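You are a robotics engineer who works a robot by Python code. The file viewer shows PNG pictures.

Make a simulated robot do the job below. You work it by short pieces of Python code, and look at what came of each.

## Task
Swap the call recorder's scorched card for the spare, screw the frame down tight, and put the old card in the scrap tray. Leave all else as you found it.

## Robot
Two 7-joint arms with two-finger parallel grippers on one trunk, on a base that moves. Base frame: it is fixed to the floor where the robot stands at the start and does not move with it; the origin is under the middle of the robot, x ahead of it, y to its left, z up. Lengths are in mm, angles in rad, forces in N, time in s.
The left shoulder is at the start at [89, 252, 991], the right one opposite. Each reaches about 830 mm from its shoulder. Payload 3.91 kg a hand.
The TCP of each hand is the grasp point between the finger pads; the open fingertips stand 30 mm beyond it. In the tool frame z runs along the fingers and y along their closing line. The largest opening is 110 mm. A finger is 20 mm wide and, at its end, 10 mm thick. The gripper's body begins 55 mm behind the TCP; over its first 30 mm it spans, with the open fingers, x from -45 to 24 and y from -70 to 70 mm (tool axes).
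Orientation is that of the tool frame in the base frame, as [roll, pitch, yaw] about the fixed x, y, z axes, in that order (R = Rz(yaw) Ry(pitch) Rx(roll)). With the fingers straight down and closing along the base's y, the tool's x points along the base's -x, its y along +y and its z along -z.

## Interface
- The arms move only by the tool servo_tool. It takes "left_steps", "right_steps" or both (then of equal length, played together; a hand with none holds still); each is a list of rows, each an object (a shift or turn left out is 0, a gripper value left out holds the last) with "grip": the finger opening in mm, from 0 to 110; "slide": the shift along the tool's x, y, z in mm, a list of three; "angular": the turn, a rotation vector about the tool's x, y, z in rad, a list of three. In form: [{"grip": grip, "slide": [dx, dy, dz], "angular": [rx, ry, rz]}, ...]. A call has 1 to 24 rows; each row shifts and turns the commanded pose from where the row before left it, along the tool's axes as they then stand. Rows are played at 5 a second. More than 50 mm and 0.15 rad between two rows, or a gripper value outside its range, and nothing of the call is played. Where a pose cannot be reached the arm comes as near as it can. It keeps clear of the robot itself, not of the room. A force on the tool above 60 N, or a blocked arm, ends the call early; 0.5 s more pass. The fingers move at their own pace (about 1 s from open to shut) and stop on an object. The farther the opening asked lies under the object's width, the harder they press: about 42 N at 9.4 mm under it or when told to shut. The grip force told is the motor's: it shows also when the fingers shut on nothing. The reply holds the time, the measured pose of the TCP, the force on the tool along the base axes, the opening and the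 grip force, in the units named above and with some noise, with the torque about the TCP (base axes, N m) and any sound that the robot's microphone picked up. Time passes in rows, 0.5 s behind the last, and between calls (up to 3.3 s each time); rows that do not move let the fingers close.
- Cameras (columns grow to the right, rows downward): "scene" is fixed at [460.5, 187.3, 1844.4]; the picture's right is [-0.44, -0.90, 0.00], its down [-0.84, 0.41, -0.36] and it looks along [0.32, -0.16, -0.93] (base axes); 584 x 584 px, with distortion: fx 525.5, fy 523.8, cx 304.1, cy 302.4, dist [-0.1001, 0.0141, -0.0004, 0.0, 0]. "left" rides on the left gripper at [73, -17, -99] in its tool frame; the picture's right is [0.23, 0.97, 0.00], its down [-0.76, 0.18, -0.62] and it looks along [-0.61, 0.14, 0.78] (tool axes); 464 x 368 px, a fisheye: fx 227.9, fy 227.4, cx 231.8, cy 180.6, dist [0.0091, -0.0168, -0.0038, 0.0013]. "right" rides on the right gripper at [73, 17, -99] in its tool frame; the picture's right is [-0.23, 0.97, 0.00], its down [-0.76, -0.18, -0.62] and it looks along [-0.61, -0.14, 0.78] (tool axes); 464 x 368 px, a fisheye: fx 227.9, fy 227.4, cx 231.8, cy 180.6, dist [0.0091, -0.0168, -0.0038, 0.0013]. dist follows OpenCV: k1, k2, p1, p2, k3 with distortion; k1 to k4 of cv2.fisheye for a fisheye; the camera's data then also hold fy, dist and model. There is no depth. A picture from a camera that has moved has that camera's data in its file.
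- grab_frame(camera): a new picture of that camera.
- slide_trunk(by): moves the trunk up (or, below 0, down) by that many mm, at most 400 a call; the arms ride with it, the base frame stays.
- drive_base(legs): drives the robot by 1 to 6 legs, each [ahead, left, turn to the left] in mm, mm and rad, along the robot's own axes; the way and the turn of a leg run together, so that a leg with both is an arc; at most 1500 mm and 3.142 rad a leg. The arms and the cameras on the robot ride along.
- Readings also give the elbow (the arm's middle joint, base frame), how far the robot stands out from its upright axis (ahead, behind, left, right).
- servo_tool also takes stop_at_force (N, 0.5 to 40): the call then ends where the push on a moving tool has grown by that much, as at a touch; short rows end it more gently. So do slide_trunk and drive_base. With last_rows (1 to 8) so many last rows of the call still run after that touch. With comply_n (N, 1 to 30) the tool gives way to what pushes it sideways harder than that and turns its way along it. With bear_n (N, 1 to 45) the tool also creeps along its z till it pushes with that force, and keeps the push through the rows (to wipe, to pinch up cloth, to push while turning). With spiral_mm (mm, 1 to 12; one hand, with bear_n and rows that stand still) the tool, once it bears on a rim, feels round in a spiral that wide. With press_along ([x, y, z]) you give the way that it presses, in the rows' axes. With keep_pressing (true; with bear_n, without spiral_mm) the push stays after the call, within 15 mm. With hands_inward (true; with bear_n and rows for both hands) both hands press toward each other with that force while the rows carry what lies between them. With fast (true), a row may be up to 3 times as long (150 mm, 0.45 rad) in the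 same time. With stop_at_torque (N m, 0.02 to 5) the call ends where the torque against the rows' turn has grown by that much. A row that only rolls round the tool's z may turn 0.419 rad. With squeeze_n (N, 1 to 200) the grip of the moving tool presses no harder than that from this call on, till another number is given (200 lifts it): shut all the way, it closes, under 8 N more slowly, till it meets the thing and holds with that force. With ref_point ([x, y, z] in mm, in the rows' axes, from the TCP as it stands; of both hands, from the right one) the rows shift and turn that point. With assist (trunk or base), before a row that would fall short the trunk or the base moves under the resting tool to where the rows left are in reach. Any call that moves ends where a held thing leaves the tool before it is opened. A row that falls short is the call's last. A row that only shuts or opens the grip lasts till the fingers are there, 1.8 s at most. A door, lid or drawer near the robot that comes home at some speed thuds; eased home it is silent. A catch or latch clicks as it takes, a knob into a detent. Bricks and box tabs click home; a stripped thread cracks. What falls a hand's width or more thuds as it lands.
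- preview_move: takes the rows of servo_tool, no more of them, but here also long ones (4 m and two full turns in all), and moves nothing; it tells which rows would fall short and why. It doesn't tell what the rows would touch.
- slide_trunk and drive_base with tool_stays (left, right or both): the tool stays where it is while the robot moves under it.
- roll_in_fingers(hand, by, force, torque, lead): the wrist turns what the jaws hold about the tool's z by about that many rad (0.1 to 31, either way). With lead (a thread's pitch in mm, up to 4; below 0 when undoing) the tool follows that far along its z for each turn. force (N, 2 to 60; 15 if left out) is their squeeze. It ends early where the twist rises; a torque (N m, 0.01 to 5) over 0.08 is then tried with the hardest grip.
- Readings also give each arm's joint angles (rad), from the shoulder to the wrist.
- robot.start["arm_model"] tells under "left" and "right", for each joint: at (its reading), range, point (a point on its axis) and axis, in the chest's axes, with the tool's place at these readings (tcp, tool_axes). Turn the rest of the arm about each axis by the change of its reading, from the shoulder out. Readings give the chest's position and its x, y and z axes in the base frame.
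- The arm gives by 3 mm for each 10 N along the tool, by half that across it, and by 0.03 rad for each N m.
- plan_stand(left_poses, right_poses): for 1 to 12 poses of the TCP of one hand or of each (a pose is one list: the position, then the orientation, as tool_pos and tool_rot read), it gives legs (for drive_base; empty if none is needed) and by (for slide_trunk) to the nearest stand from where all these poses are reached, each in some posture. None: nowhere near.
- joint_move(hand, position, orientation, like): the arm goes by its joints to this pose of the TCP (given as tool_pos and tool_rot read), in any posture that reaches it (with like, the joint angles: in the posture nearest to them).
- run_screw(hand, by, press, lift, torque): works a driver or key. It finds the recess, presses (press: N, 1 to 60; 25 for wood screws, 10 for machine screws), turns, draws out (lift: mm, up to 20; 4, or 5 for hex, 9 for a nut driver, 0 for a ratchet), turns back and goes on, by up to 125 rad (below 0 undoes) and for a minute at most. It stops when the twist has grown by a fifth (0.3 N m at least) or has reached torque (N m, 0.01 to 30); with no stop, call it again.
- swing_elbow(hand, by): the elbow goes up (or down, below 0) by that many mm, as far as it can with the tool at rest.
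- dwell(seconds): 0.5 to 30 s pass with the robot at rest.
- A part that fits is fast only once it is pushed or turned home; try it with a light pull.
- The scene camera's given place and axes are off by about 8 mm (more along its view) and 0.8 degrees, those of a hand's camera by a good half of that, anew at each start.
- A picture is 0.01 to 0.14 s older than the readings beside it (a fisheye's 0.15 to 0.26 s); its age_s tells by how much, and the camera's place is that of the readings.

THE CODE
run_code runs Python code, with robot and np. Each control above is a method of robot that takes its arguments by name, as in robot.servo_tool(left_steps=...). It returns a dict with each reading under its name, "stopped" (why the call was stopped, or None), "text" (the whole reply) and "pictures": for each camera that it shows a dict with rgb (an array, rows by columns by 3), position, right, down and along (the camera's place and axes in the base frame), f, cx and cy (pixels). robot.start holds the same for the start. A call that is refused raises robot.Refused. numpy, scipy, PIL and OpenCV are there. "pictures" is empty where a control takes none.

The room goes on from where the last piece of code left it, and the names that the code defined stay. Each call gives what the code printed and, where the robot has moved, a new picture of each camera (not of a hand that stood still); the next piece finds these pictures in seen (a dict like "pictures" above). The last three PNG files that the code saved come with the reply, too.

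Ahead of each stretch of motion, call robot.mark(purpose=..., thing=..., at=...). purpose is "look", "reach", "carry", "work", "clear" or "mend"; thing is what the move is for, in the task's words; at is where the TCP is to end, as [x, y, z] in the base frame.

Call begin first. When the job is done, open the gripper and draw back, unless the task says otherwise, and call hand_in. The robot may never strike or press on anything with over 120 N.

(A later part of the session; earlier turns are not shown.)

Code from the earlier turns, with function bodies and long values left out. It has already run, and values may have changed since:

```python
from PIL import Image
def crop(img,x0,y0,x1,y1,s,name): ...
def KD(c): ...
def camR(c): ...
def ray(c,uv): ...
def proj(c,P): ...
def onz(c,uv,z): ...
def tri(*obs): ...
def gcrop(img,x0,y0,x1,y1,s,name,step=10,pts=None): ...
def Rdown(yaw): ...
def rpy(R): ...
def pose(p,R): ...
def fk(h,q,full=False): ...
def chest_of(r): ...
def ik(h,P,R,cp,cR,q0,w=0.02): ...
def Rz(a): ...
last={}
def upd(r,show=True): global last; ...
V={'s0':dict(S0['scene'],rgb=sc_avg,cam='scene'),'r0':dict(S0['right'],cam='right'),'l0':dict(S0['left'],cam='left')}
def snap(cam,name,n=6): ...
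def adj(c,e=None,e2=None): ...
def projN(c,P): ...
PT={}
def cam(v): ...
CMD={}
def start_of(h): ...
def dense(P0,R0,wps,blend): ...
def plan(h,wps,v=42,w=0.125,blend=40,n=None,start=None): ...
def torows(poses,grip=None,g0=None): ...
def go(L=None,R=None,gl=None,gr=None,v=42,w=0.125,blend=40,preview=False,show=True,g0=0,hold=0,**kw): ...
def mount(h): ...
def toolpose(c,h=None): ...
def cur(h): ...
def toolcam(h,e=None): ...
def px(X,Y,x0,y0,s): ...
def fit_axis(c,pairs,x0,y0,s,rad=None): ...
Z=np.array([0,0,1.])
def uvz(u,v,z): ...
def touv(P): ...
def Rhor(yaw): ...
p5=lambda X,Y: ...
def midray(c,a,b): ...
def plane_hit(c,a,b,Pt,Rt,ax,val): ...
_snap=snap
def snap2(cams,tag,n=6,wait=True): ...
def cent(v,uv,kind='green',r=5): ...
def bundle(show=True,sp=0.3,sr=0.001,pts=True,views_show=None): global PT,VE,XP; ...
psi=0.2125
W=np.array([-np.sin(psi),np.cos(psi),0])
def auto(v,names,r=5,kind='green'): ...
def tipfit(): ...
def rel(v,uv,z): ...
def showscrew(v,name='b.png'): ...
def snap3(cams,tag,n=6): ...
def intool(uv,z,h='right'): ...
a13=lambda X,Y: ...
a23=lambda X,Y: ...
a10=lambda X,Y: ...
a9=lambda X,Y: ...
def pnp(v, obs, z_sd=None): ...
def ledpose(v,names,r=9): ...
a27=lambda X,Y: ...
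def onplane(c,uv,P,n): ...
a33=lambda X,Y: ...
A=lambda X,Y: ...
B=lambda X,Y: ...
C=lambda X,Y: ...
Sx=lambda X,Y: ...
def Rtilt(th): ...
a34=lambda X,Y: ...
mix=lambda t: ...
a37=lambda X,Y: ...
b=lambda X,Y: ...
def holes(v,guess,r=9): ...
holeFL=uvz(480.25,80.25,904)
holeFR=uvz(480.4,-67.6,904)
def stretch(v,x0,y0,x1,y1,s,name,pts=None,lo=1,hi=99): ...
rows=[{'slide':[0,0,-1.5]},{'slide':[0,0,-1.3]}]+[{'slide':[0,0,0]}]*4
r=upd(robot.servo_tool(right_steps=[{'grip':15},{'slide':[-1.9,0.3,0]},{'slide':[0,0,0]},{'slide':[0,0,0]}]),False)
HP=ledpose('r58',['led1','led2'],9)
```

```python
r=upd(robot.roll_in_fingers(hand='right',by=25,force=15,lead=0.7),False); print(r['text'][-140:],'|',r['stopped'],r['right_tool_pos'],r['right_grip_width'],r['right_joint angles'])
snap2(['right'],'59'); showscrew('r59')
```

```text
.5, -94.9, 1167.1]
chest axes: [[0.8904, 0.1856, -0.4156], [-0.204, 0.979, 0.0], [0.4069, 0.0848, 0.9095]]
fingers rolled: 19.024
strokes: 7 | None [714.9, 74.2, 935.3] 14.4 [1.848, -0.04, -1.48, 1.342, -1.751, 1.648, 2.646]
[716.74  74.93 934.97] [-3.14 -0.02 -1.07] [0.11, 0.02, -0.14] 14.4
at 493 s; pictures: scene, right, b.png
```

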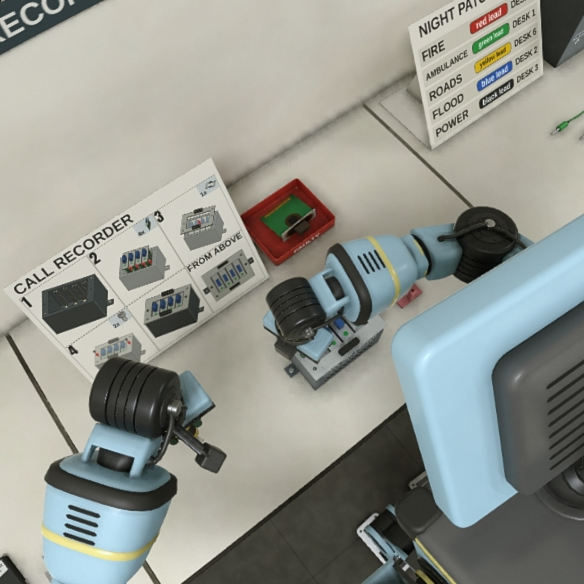

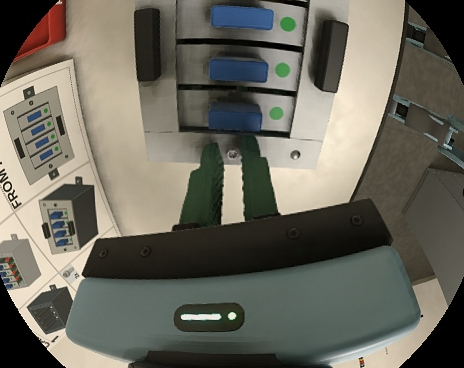

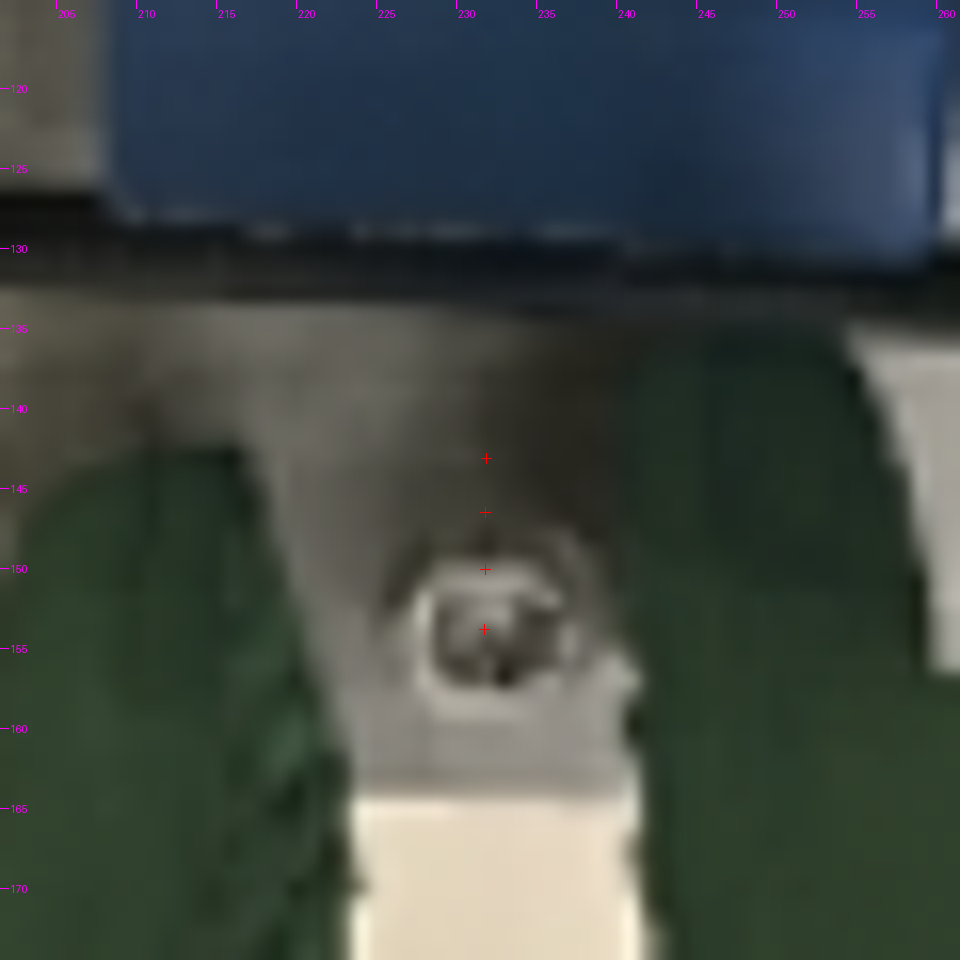

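```python
def headz(v,uv,hole,names):
    HP=ledpose(v,names,9); o,d=ray(cam(v),uv); t=((hole-o)[:2]@d[:2])/(d[:2]@d[:2]); return (o+d*t)[2].round(1),touv(HP[0])
print(headz('r58',(230.2,152.9),holeFL,['led1','led2']),headz('r59',(232.3,154.3),holeFL,['led1','led2']))
r=upd(robot.roll_in_fingers(hand='right',by=14,force=15,lead=0.3),False); print(r['text'][-140:],'|',r['stopped'],r['right_tool_pos'],r['right_grip_width'],r['right_joint angles'])
snap2(['right'],'60'); showscrew('r60')
```

```text
(np.float64(911.2), array([479.38,  80.1 , 937.45])) (np.float64(909.4), array([480.49,  79.96, 935.13]))
.5, -94.9, 1167.1]
chest axes: [[0.8904, 0.1856, -0.4156], [-0.204, 0.979, 0.0], [0.4069, 0.0848, 0.9095]]
fingers rolled: 13.998
strokes: 6 | None [715.4, 75.1, 936.9] 14.3 [1.89, -0.037, -1.532, 1.349, -1.702, 1.604, 0.969]
[715.91  75.26 935.19] [ 3.12 -0.    0.62] [-0.01, 0.2, 0.31] 14.3
at 543 s; pictures: scene, right, b.png
```

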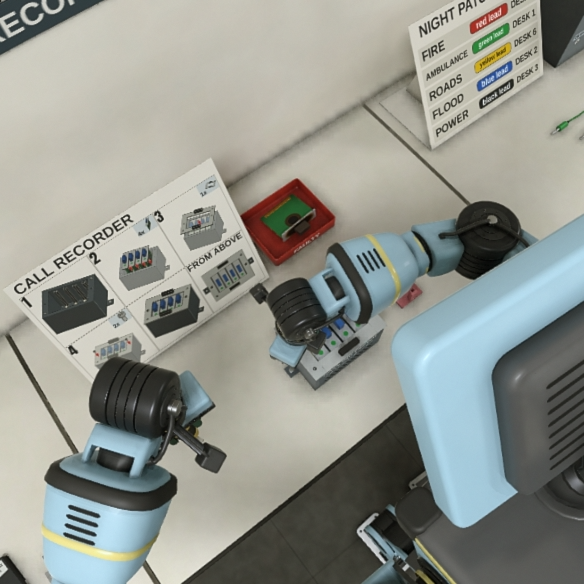

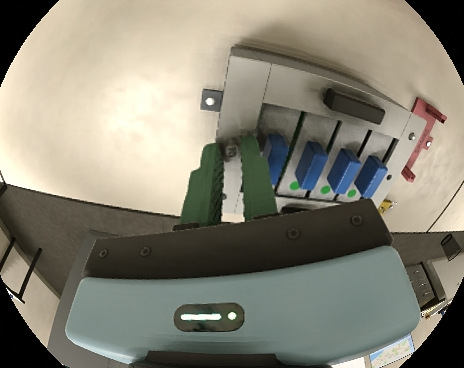

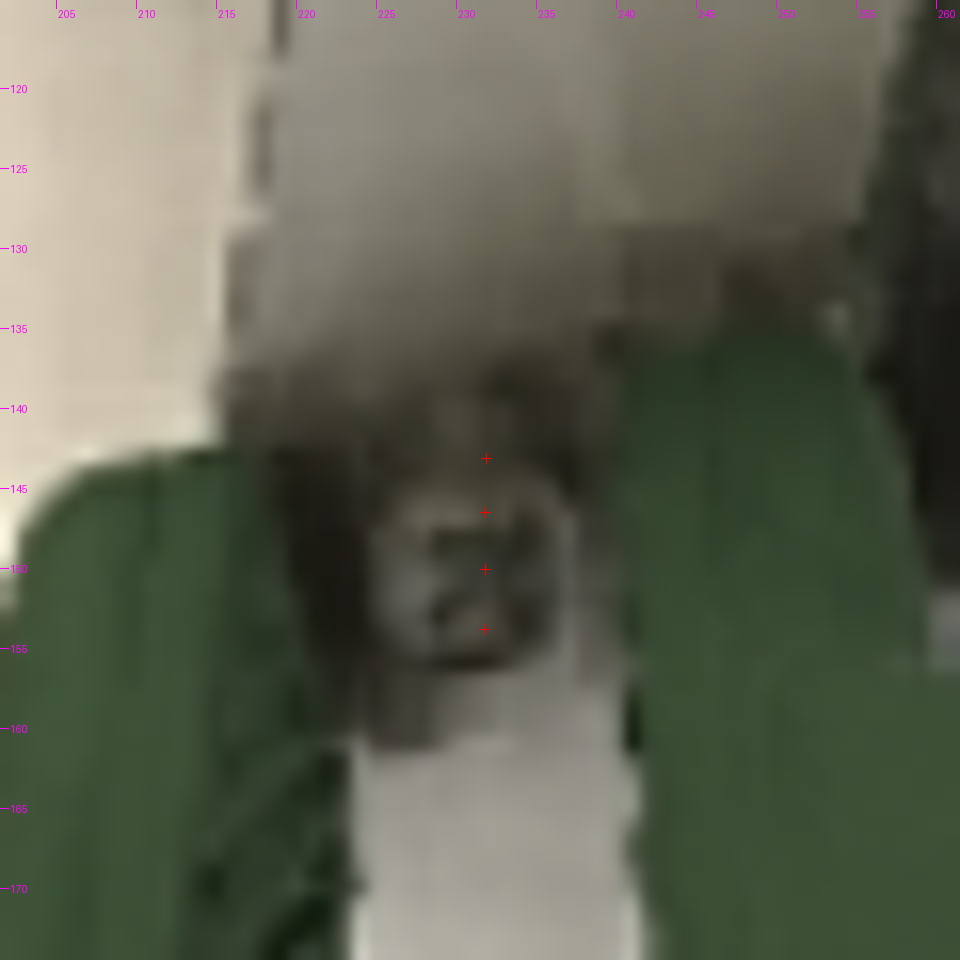

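```python
HP=ledpose('r60',['led1','led2'],6); print(touv(HP[0]),HP[2],HP[3])
o,d=ray(cam('r60'),(231,151.2)); t=((holeFL-o)[:2]@d[:2])/(d[:2]@d[:2]); print('head z',(o+d*t)[2])
print('for comparison, loosened 1.5 turns:',headz('r22',(231,152.3),holeFL,['led1','led2']))
PR=HP[0]; RR=HP[1]; CMD['right']=(PR,RR); y0=(rpy(RR)[2]-np.pi-psi+np.pi)%(2*np.pi)-np.pi; print(y0)
tg=PT['holeR']+Z*46
yT=0.36   # closing line along the screw's lean
wp=[(PR+Z*22,RR),(PR+Z*46-W*5,Rdown(psi+y0+0.15)),(np.array([tg[0],tg[1],975.]),Rdown(psi-yT-0.3)),(tg,Rdown(psi-yT))]
for P_,R_ in plan('right',wp,blend=15,v=32,w=0.14): print(touv(P_+R_@[0,0,30]),round(rpy(R_)[2],2))
go(R=wp,blend=15,v=32,w=0.14,preview=True)
```

```text
[481.62  81.49 937.38] [-0.61 -0.31  0.66  0.33] [('led1', (261.90771259063945, 181.71984179301253)), ('led2', (294.13578680203045, 185.4473350253807))]
head z 905.8980227869829
for comparison, loosened 1.5 turns: (np.float64(909.0), array([480.96,  80.59, 934.92]))
-2.733114126620701
[481.94  80.91 907.39] 0.62
[481.94  80.91 919.95] 0.62
[481.78  78.51 942.45] 0.7
[477.21  66.1  952.89] 0.84
[468.6   45.7  952.48] 0.98
[459.92  25.17 951.89] 1.11
[451.24   4.63 951.29] 1.25
[442.56 -15.91 950.69] 1.39
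[433.88 -36.44 950.09] 1.53
[425.19 -56.98 949.49] 1.66
[416.51 -77.51 948.89] 1.8
[407.83 -98.05 948.29] 1.94
[ 399.15 -118.59  947.69] 2.08
[ 390.47 -139.12  947.1 ] 2.21
[ 381.79 -159.66  946.5 ] 2.35
[ 373.1 -180.2  945.9] 2.49
[ 364.46 -200.63  945.02] 2.63
[ 360.08 -210.99  924.43] 2.75
[ 360.08 -210.99  893.03] 2.82
[ 360.08 -210.99  861.62] 2.9
[ 360.08 -210.99  836.5 ] 2.96
[ 360.08 -210.99  823.94] 2.99
21 rows; every row is in reach
at 543 s; pictures: scene
```

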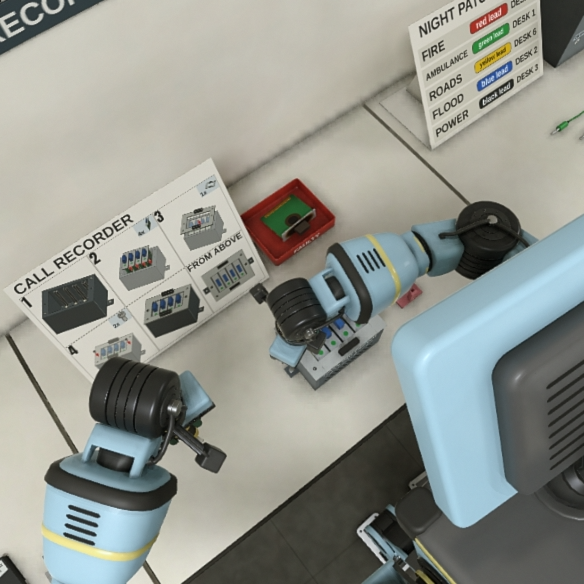

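```python
PR=(toolpose(V['r60'])[0]+np.array(last['right_tool_pos']))/2; RR=toolpose(V['r60'])[1]; CMD['right']=(PR,RR)
R2=Rdown(psi+0.2)
wp=[(PR+Z*22,RR),(PR+Z*46-W*5,Rdown(psi+y0+0.2)),(np.array([tg[0],tg[1],975.]),Rdown(psi-0.35)),(tg,R2)]
robot.mark(purpose='reach',thing='frame screw (right)',at=[float(tg[0]),float(tg[1]),839.5])
r=go(R=wp,blend=15,v=32,w=0.147,hold=4,gr=18,g0=4)
snap3(['right'],'61',12); showscrew('r61'); gcrop(V['r61']['rgb'],195,110,315,175,9,'a.png',step=5)
```

```text
right n 27 pos [ 661.15 -236.81  854.44] err [ 0.86 -1.3   0.49] rot err mrad [ 1.03 -4.37  1.99] F [-0.1, 0.0, 0.3] T [-0.01, -0.02, -0.01] grip 17.5 0.2 q [1.698, 0.939, -1.642, 2.274, -1.916, 1.449, -1.986]
stopped: None | t 549.1 | extra: ['left_mean force: [-0.26, 0.13, -0.98]', 'right_mean force: [0.03, -0.2, -0.03]', "right joints allow a turn about the tool's z of: [5.236, -1.047]"]
[ 661.15 -236.81  854.44] [-3.14  0.   -2.73] [0.03, -0.2, -0.03] 17.5
at 549 s; pictures: scene, right, b.png, a.png
```

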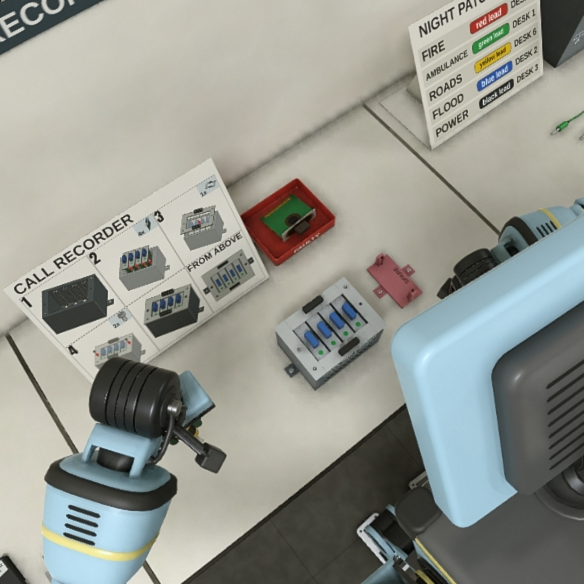

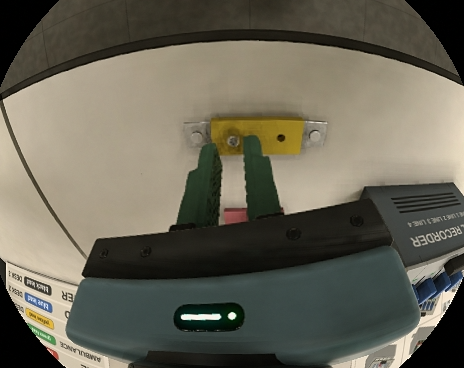

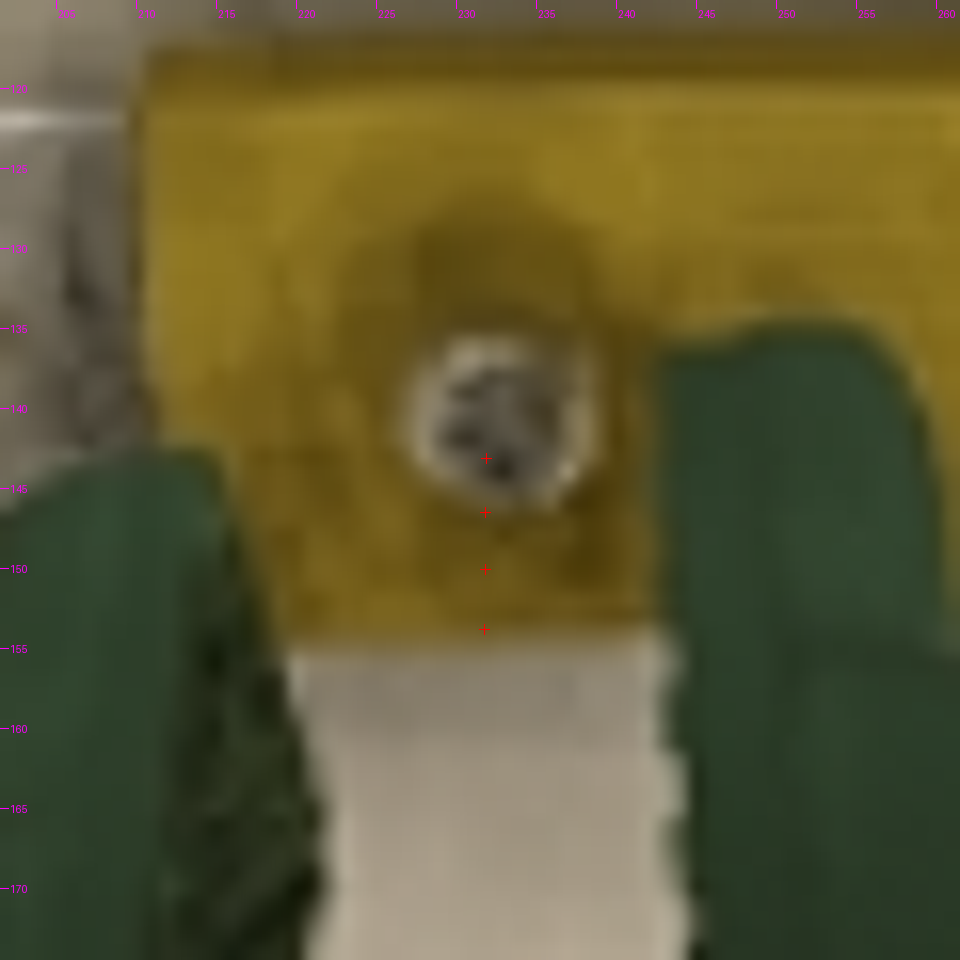

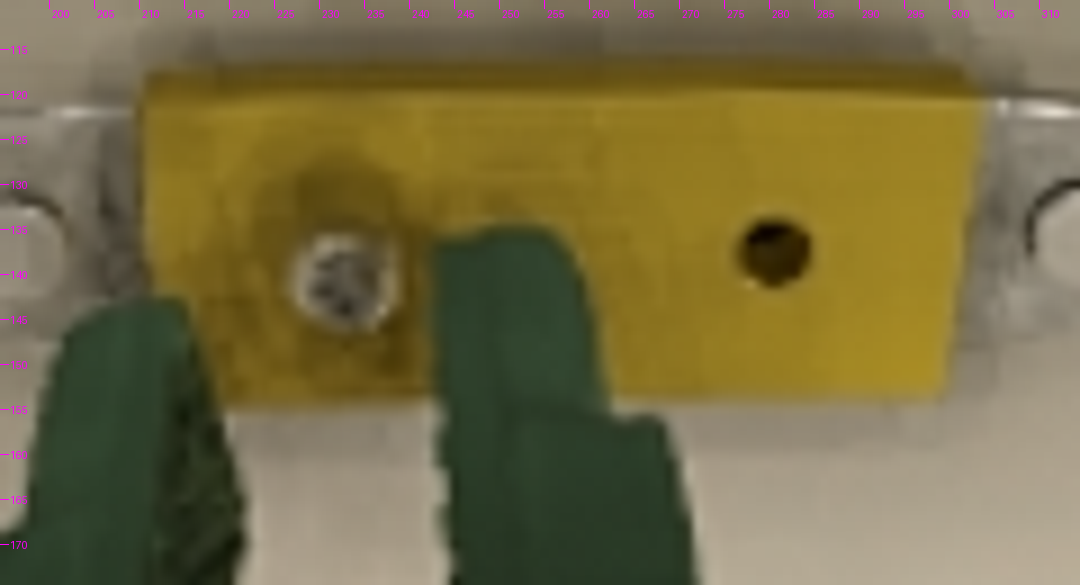

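```python
PR,RR=toolpose(V['r61']); q=cent('r61',(280.2,137.3),'dark',6); zt=PR[2]-808
HL_=intool(q,zt); HR_=HL_+RR.T@(PT['holeR']-PT['holeL']); print(q,HL_,HR_)
for z in (39,40,41): print('head',intool((232.7,141.0),z))
```

```text
(280.60642040457344, 137.4349164467898) [-6.66 36.72 46.44] [ 0.68  1.73 46.42]
head [ 2.16  1.12 39.  ]
head [ 1.63  0.99 40.  ]
head [ 1.1   0.87 41.  ]
at 549 s; pictures: none, as the robot has not moved
```

```python
rows=[{'slide':[1.1,1.7,3]},{'slide':[0,0,4]},{'slide':[0,0,3]},{'slide':[0,0,2]},{'slide':[0,0,1.2]}]+[{'slide':[0,0,0]}]*3
r=upd(robot.servo_tool(right_steps=rows,stop_at_force=4),False); print(r['stopped'],r['right_tool_pos'])
snap3(['right'],'62',12); showscrew('r62','a.png')
```

```text
None [660.3, -235.1, 839.1]
[ 659.12 -234.    838.03] [-3.14  0.   -2.73] [0.27, -0.17, 0.16] 17.5
at 551 s; pictures: scene, right, a.png
```

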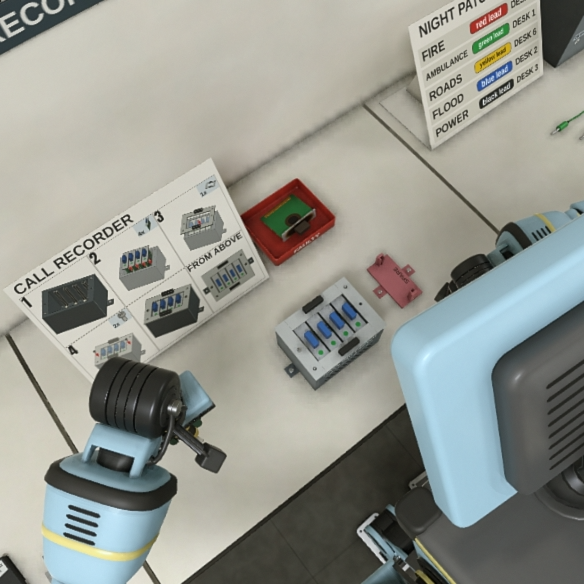

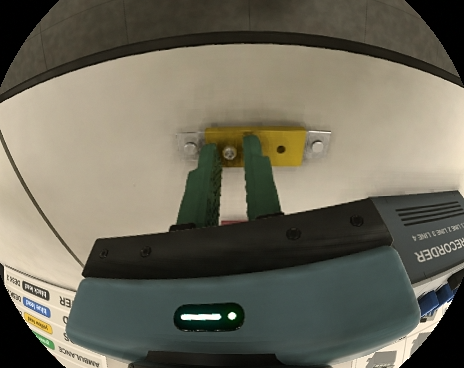

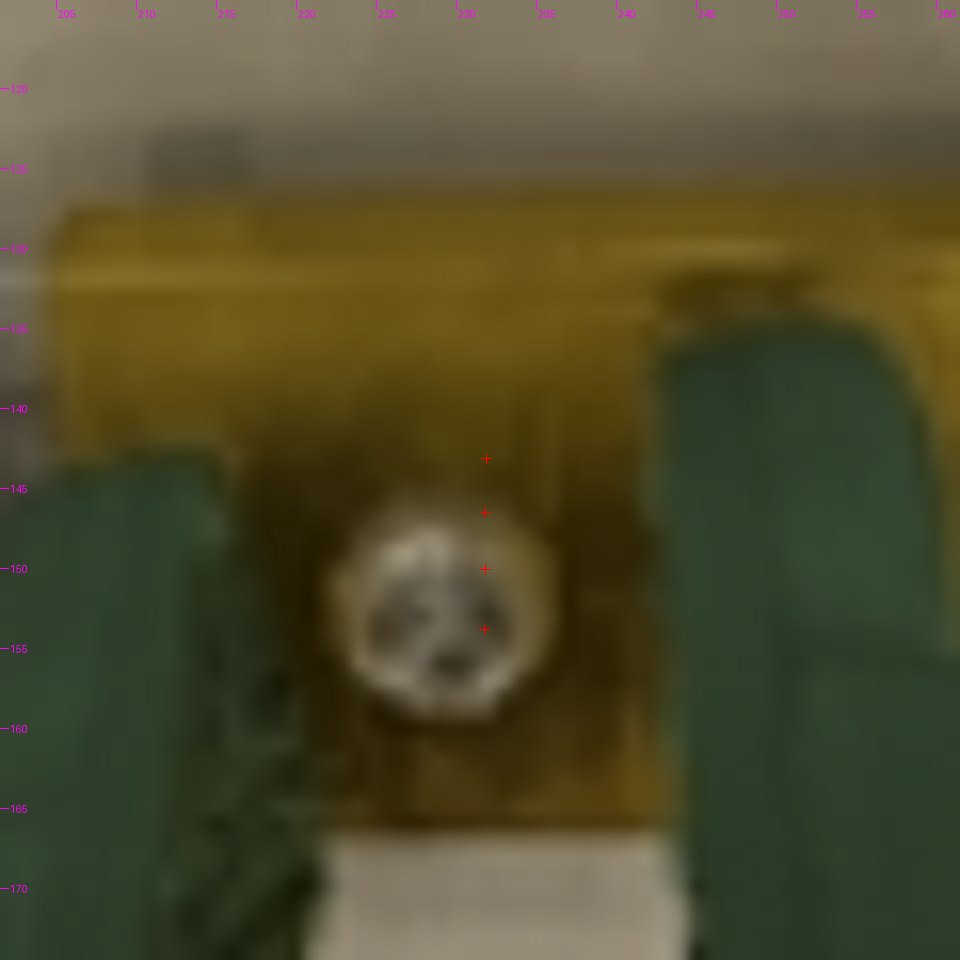

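```python
PR,RR=toolpose(V['r62']); q=cent('r62',(280.5,149),'dark',6); HR_=intool(q,30.6)+RR.T@(PT['holeR']-PT['holeL']); print('hole',HR_,'head',intool((229,153.3),24.5))
r=upd(robot.servo_tool(right_steps=[{'slide':[0.4,-0.5,-1.5]},{'slide':[0,0,0]},{'grip':0}]+[{'slide':[0,0,0]}]*2,squeeze_n=25),False); print(r['right_grip_width'],r['right_finger_force'],r['right_mean force'],r['right_tool_pos'])
snap3(['right'],'63',12); showscrew('r63','a.png')
```

```text
hole [ 0.31 -1.19 30.57] head [ 1.15 -1.67 24.5 ]
8.3 29.2 [-0.08, 0.11, 0.0] [659.5, -235.3, 842.1]
[ 659.05 -236.12  839.61] [-3.14  0.01 -2.73] [-0.08, 0.11, 0.0] 8.3
at 553 s; pictures: scene, right, a.png
```

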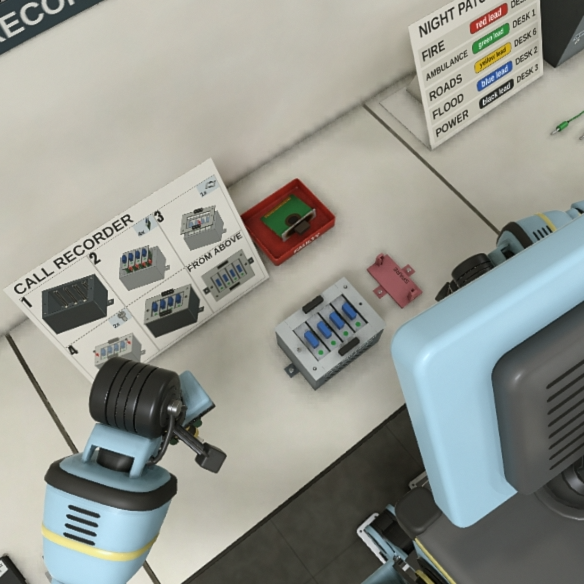

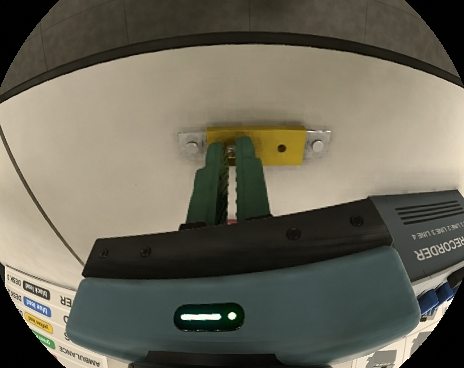

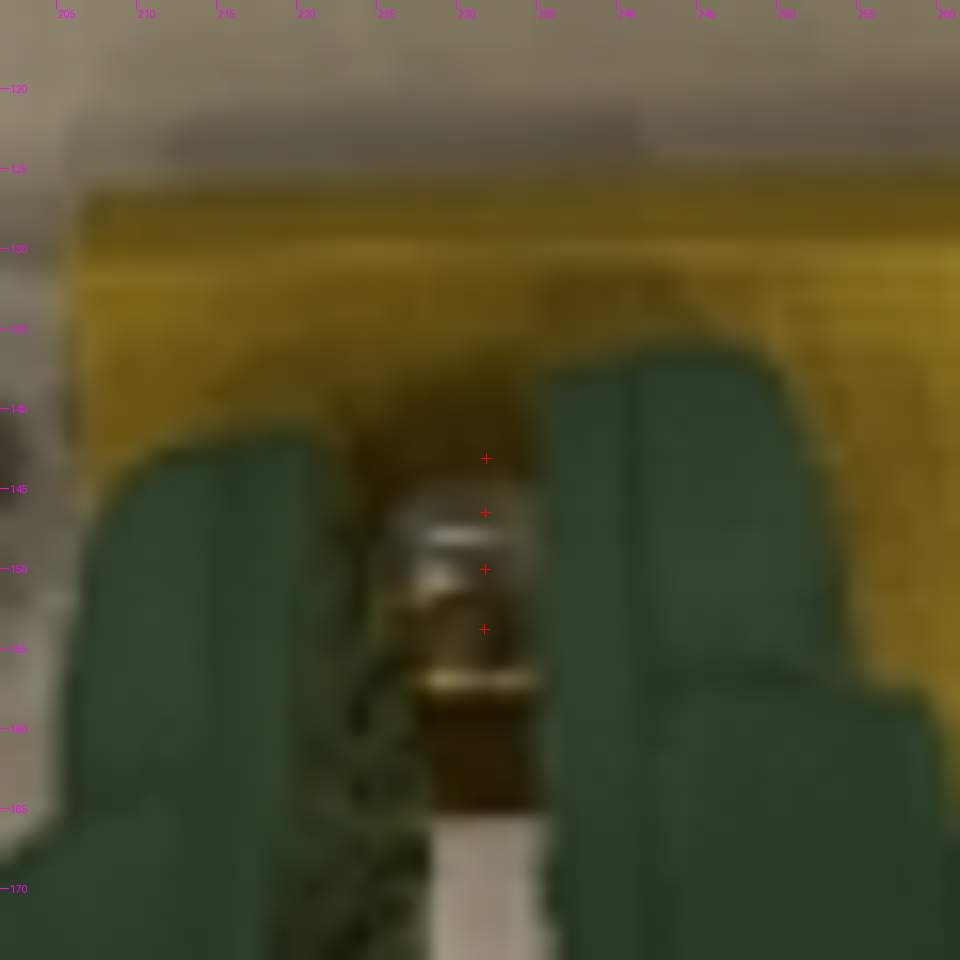

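```python
PR=(toolpose(V['r63'])[0]+np.array(last['right_tool_pos']))/2; CMD['right']=(PR,toolpose(V['r63'])[1])
tg=holeFR+Z*44.5-R2@[0.7,-0.5,0]
wp=[(np.array([PR[0],PR[1],980.]),R2),(tg+Z*28,R2),(tg+Z*16,R2)]
robot.mark(purpose='carry',thing='frame screw (right)',at=[float(tg[0]),float(tg[1]),937])
ps=plan('right',wp,v=34,blend=25); ps+= [(tg+Z*z,R2) for z in (11,6,2,0,0,0,0,0)]
rows=torows(ps); print(len(rows))
r=upd(robot.servo_tool(right_steps=rows[:24]),False)
CMD.pop('right'); print(r['stopped'],r['right_tool_pos'],r['right_grip_width'])
snap3(['right','left'],'64',16); showscrew('r64'); stretch('r64',220,132,242,165,30,'a.png')
HP=ledpose('r64',['led1','led2','led4'],8); print(touv(HP[0]),HP[1].T@(holeFR-HP[0]),HP[2])
gcrop(V['r64']['rgb'],300,20,440,160,7,'c.png')
```

```text
20
None [748.6, -67.5, 947.7] 8.3
[748.72 -68.56 947.08] [ 3.14 -0.   -2.73] [0.0, -0.28, -0.32] 8.3
[481.35 -65.56 947.98] [ 1.17 -1.9  43.98] [ 0.01  0.05  0.07 -0.02 -0.04 -0.03]
at 557 s; pictures: scene, right, b.png, a.png, c.png
```

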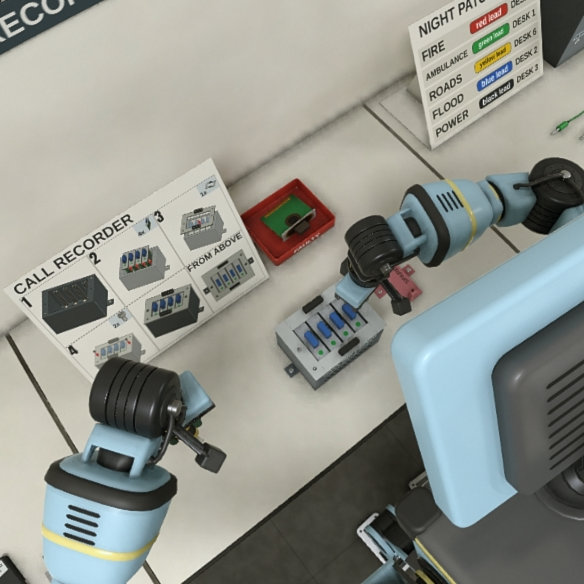

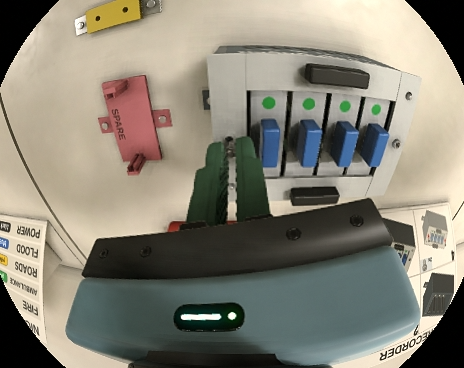

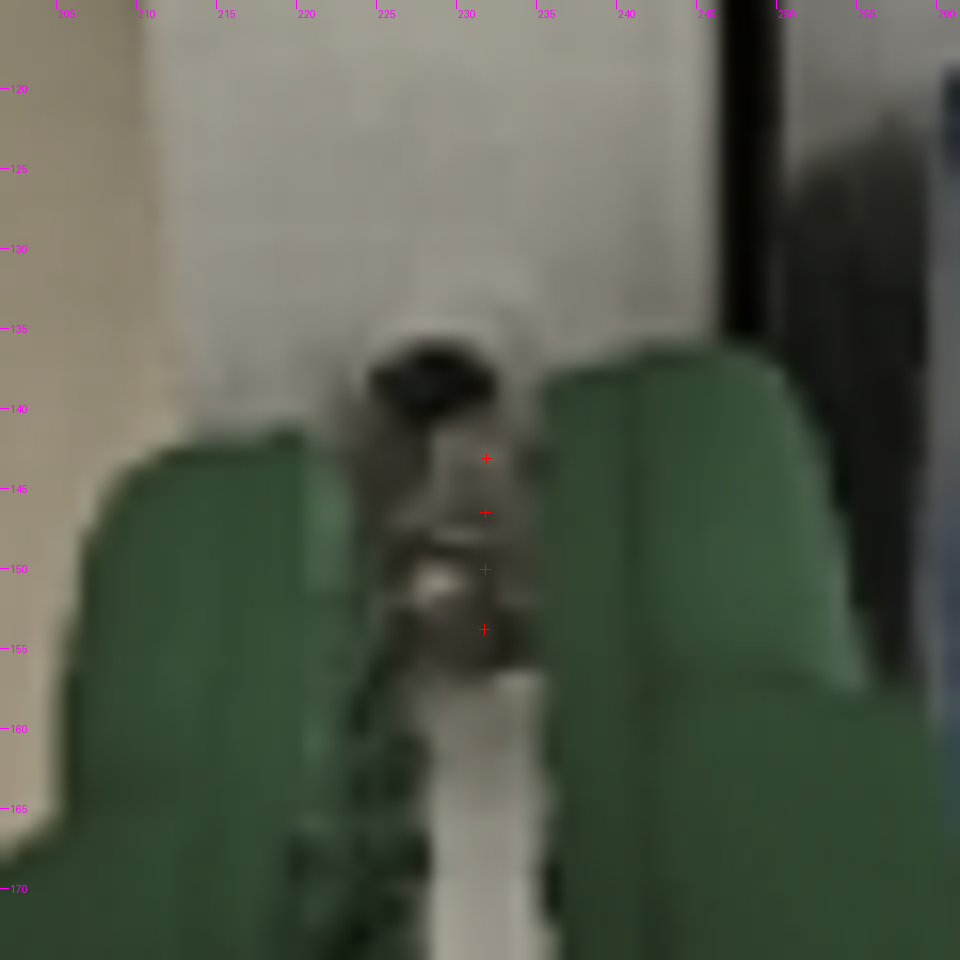

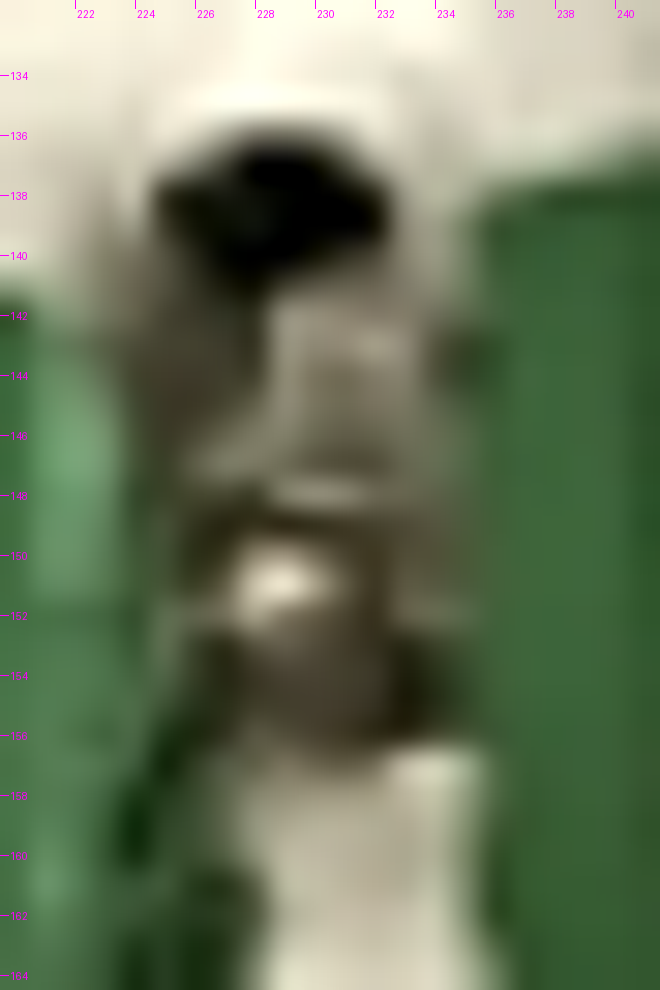

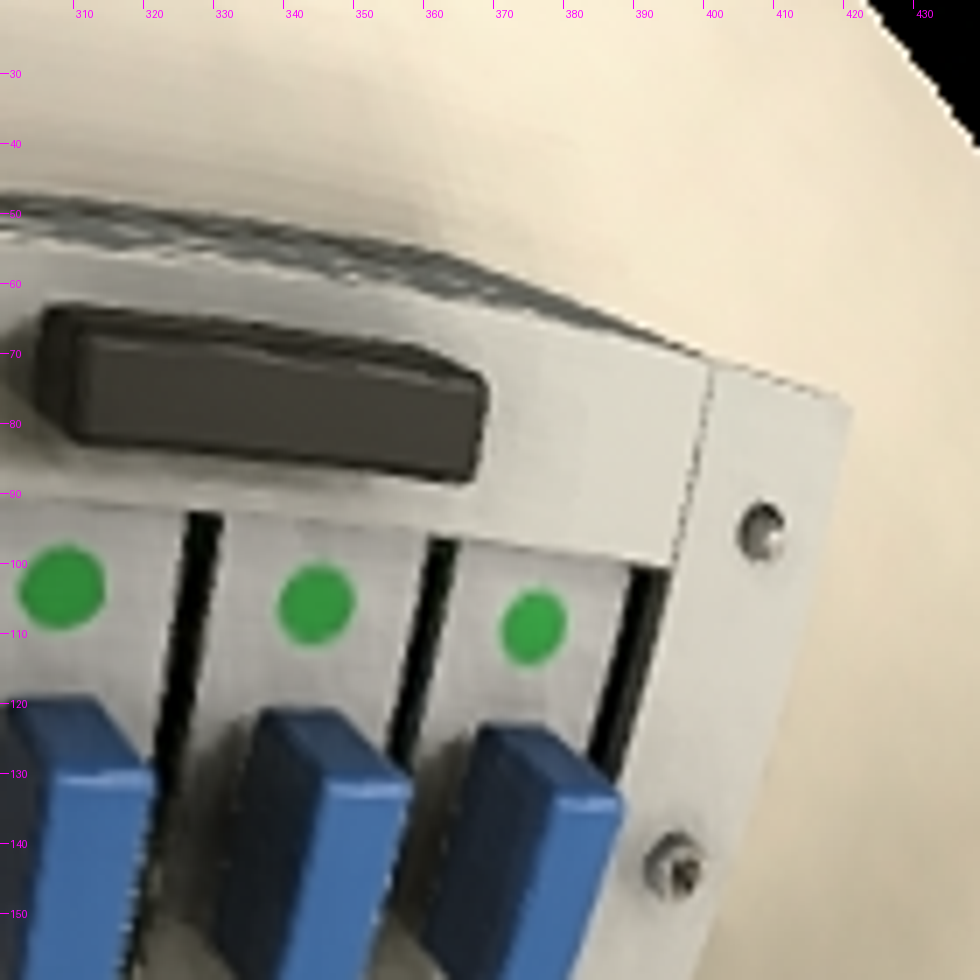

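```python
H=intool((228.6,139.1),44); T=intool((230.9,143.1),38); print(H,T); d=(H+np.array([1.17,-1.9,0]))/2-T
rows=[{'slide':[float(d[0]),float(d[1]),1.5]},{'slide':[0,0,1.5]}]+[{'slide':[0,0,1]}]*12
r=upd(robot.servo_tool(right_steps=rows,stop_at_force=3.5),False); print(r['stopped'],r['right_tool_pos'],r['right_wrist_force'],r['right_grip_width'])
snap2(['right'],'65',16); print(last['right_mean force'],toolpose(V['r65'])[0])
HP=ledpose('r65',['led1','led2','led4'],8); print(touv(HP[0]),HP[1].T@(holeFR-HP[0]),'F tool',HP[1].T@last['right_mean force'])
stretch('r65',220,135,242,167,30,'c.png',pts=projN(cam('r65'),[holeFR+Z*z for z in (0,4,7)]),hi=97)
```

```text
[ 1.8  -2.12 44.  ] [ 1.29 -0.43 38.  ]
stopped in row 11 (right hand): the force on the tool changed by as much as was asked; the commanded pose now lies on the row's line, as far along as the tool got [747.5, -69.9, 938.7] [-3.0, 1.6, -0.2] 8.2
[-2.59, 0.92, 0.82] [747.61 -70.99 937.41]
[481.05 -67.45 937.81] [ 0.52 -0.12 33.82] F tool [ 2.01  1.88 -0.81]
at 560 s; pictures: scene, right, c.png
```

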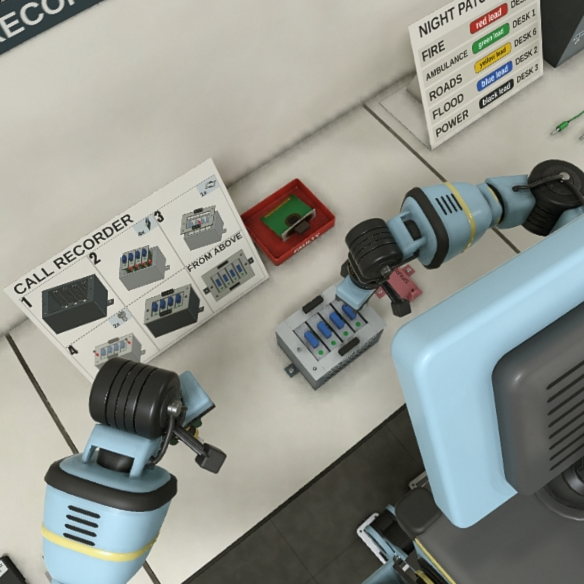

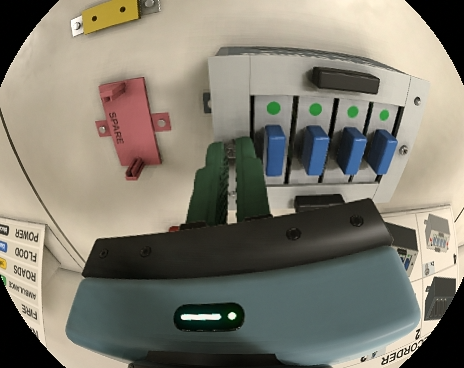

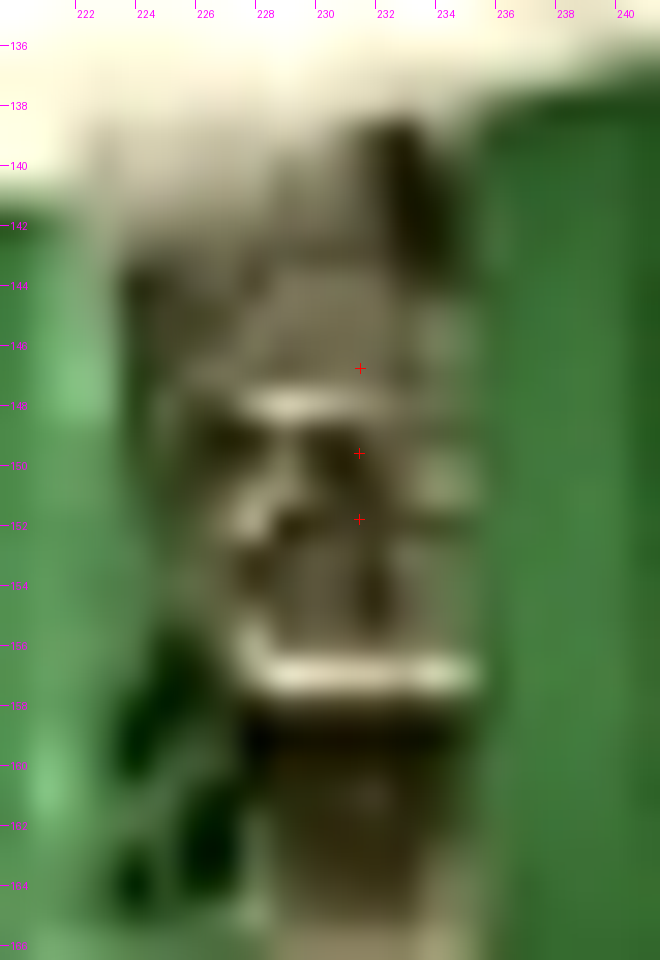

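```python
_snap('right','r65',30); _snap('left','l65',16)
a=np.hstack([V[v]['rgb'][125:170,212:252] for v in ['r64','r65','r55']]).astype(float)
a=(np.clip((a/200)**0.75,0,1)*255).astype(np.uint8); Image.fromarray(a).resize((1320,495),Image.BICUBIC).save('a.png')
gcrop(V['l65']['rgb'],10,65,60,115,18,'b.png',step=5,pts=projN(cam('l55'),[holeFR]))
print(np.round(V['r65']['rgb'][135:161,224:238].mean(2)).astype(int))
```

```text
[[115 115 116 117 119 120 117 115 114 116 118 113 107 104]
 [108 110 111 112 113 115 112 108 105 106 107 107 106 104]
 [106 106 106 107 106 108 105 102  98  96  95  94  92  88]
 [102 102 100  99  99 101  98  95  91  83  86  77  61  52]
 [ 93  93  91  88  90  91  86  71  51  40  63  60  45  43]
 [ 90  89  86  84  84  74  73  62  45  32  43  47  46  45]
 [ 82  81  78  76  75  64  64  59  45  31  34  42  48  47]
 [ 71  69  67  66  63  60  59  55  47  33  32  42  51  48]
 [ 58  53  56  58  53  54  52  51  48  37  34  42  51  49]
 [ 40  43  51  55  49  62  61  60  58  45  43  44  47  50]
 [ 42  45  45  50  59  62  61  59  60  55  58  55  49  50]
 [ 43  45  49  54  62  57  58  58  59  55  62  59  50  51]
 [ 41  45  56  61  59  57  60  62  58  50  56  55  51  51]
 [ 42  54  47  50  73  91  84  74  67  59  59  56  52  52]
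 [ 43  50  41  35  41  57  44  42  53  54  53  52  51  53]
 [ 47  45  40  41  48  62  43  35  45  56  64  59  51  53]
 [ 51  43  44  53  70  67  50  40  42  55  67  63  52  53]
 [ 53  46  50  62  76  40  41  44  42  47  48  50  53  54]
 [ 58  50  52  52  44  45  52  49  44  58  57  54  53  54]
 [ 57  54  56  52  43  47  52  48  39  53  58  57  53  54]
 [ 56  49  51  55  60  50  54  50  41  52  59  57  52  55]
 [ 55  37  40  56  78  61  61  60  56  61  65  58  50  55]
 [ 50  32  32  46  73  98  95  90  88  81  92  75  49  54]
 [ 36  28  33  38  37  48  47  46  45  42  46  46  47  54]
 [ 29  35  42  39  25  29  29  30  30  28  30  39  49  53]
 [ 32  46  49  42  29  33  33  33  34  32  34  43  53  53]]
at 560 s; pictures: a.png, b.png
```

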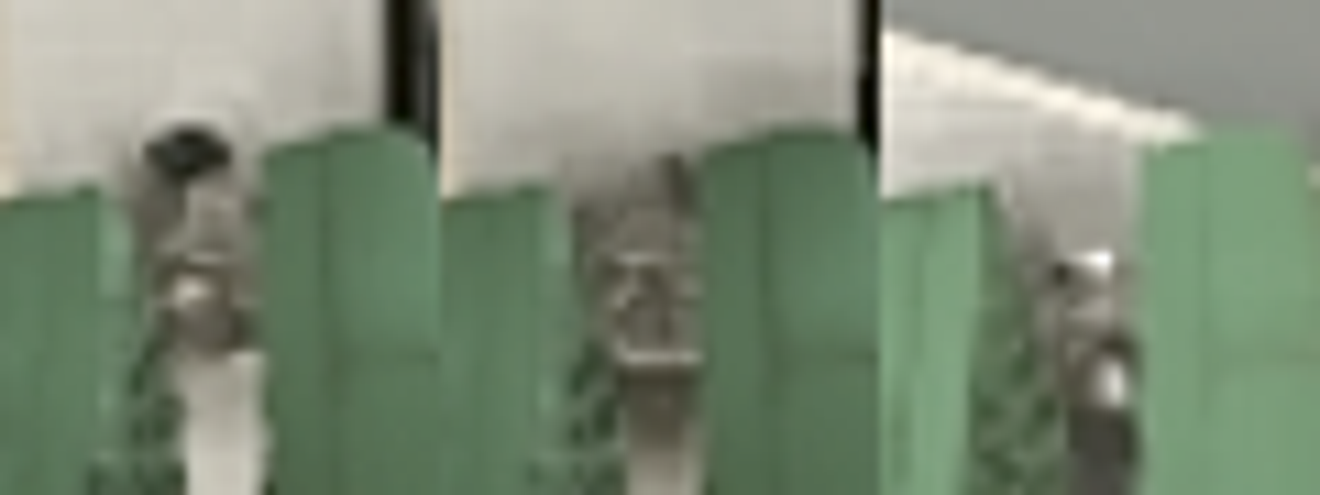

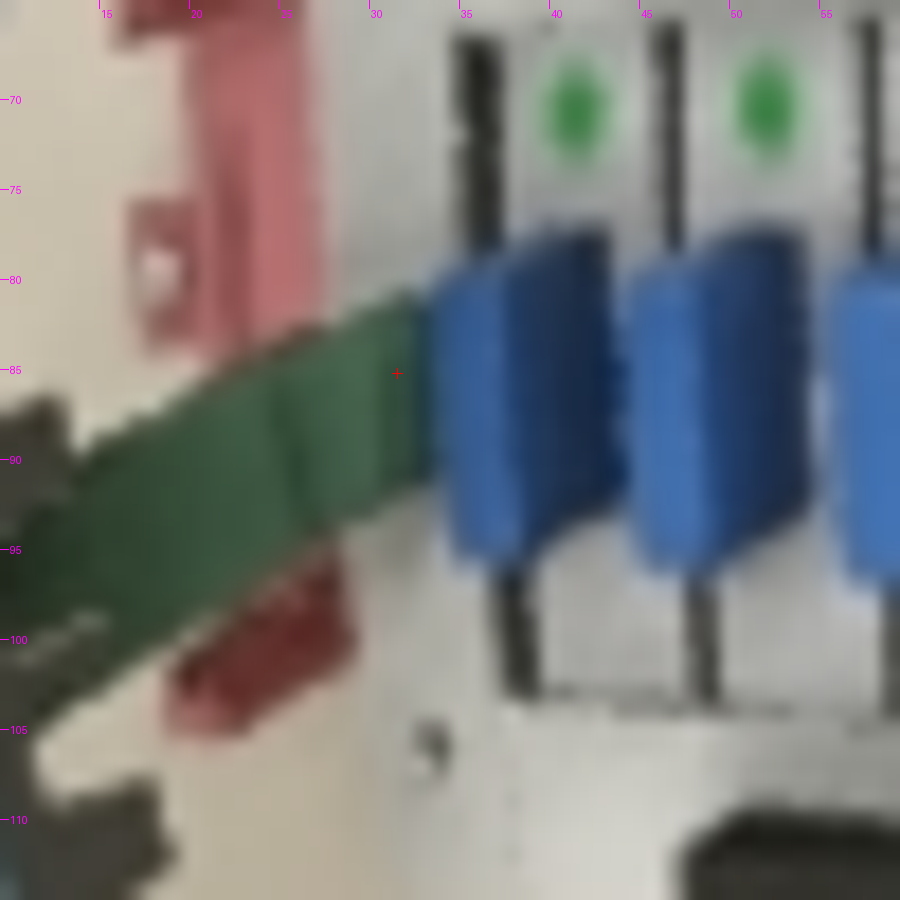

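```python
robot.mark(purpose='work',thing='frame screw (right)',at=[747.6,-70,936])
rows=[{'slide':[0.35,0.3,0]}]+[{'slide':[0,0,0]}]*2+[{'angular':[0,0,0.28]}]*16+[{'slide':[0,0,0]}]*2
r=upd(robot.servo_tool(right_steps=rows,bear_n=3,comply_n=2,ref_point=[0.7,-0.3,30]),False)
print(r['stopped'],r['right_tool_pos'],r['right_tool_rot'],r['right_mean force'],r['right_torque'],r['right_grip_width'],r['right_joint angles'],[l for l in r['text'].split('\n') if 'heard' in l])
snap3(['right'],'66',8)
rows=[{'slide':[0,0,-1.5]},{'slide':[0,0,-1.3]}]+[{'slide':[0,0,0]}]*4
r=upd(robot.servo_tool(right_steps=rows),False); print(r['right_tool_pos'],r['right_mean force'],r['right_grip_width'],[l for l in r['text'].split('\n') if 'heard' in l])
snap3(['right'],'67',8); showscrew('r67')
```

```text
None [747.0, -68.3, 937.6] [-3.141, 0.0, -0.926] [-0.32, 0.11, 2.67] [0.01, 0.0, 0.01] 8.2 [1.7, 0.375, -1.29, 1.731, -1.826, 1.777, 2.424] []
[747.0, -68.3, 937.6] [-0.13, 0.4, -2.05] 8.2 []
[746.48 -68.82 935.91] [ 3.14 -0.   -0.92] [-0.13, 0.4, -2.05] 8.2
at 566 s; pictures: scene, right, b.png
```

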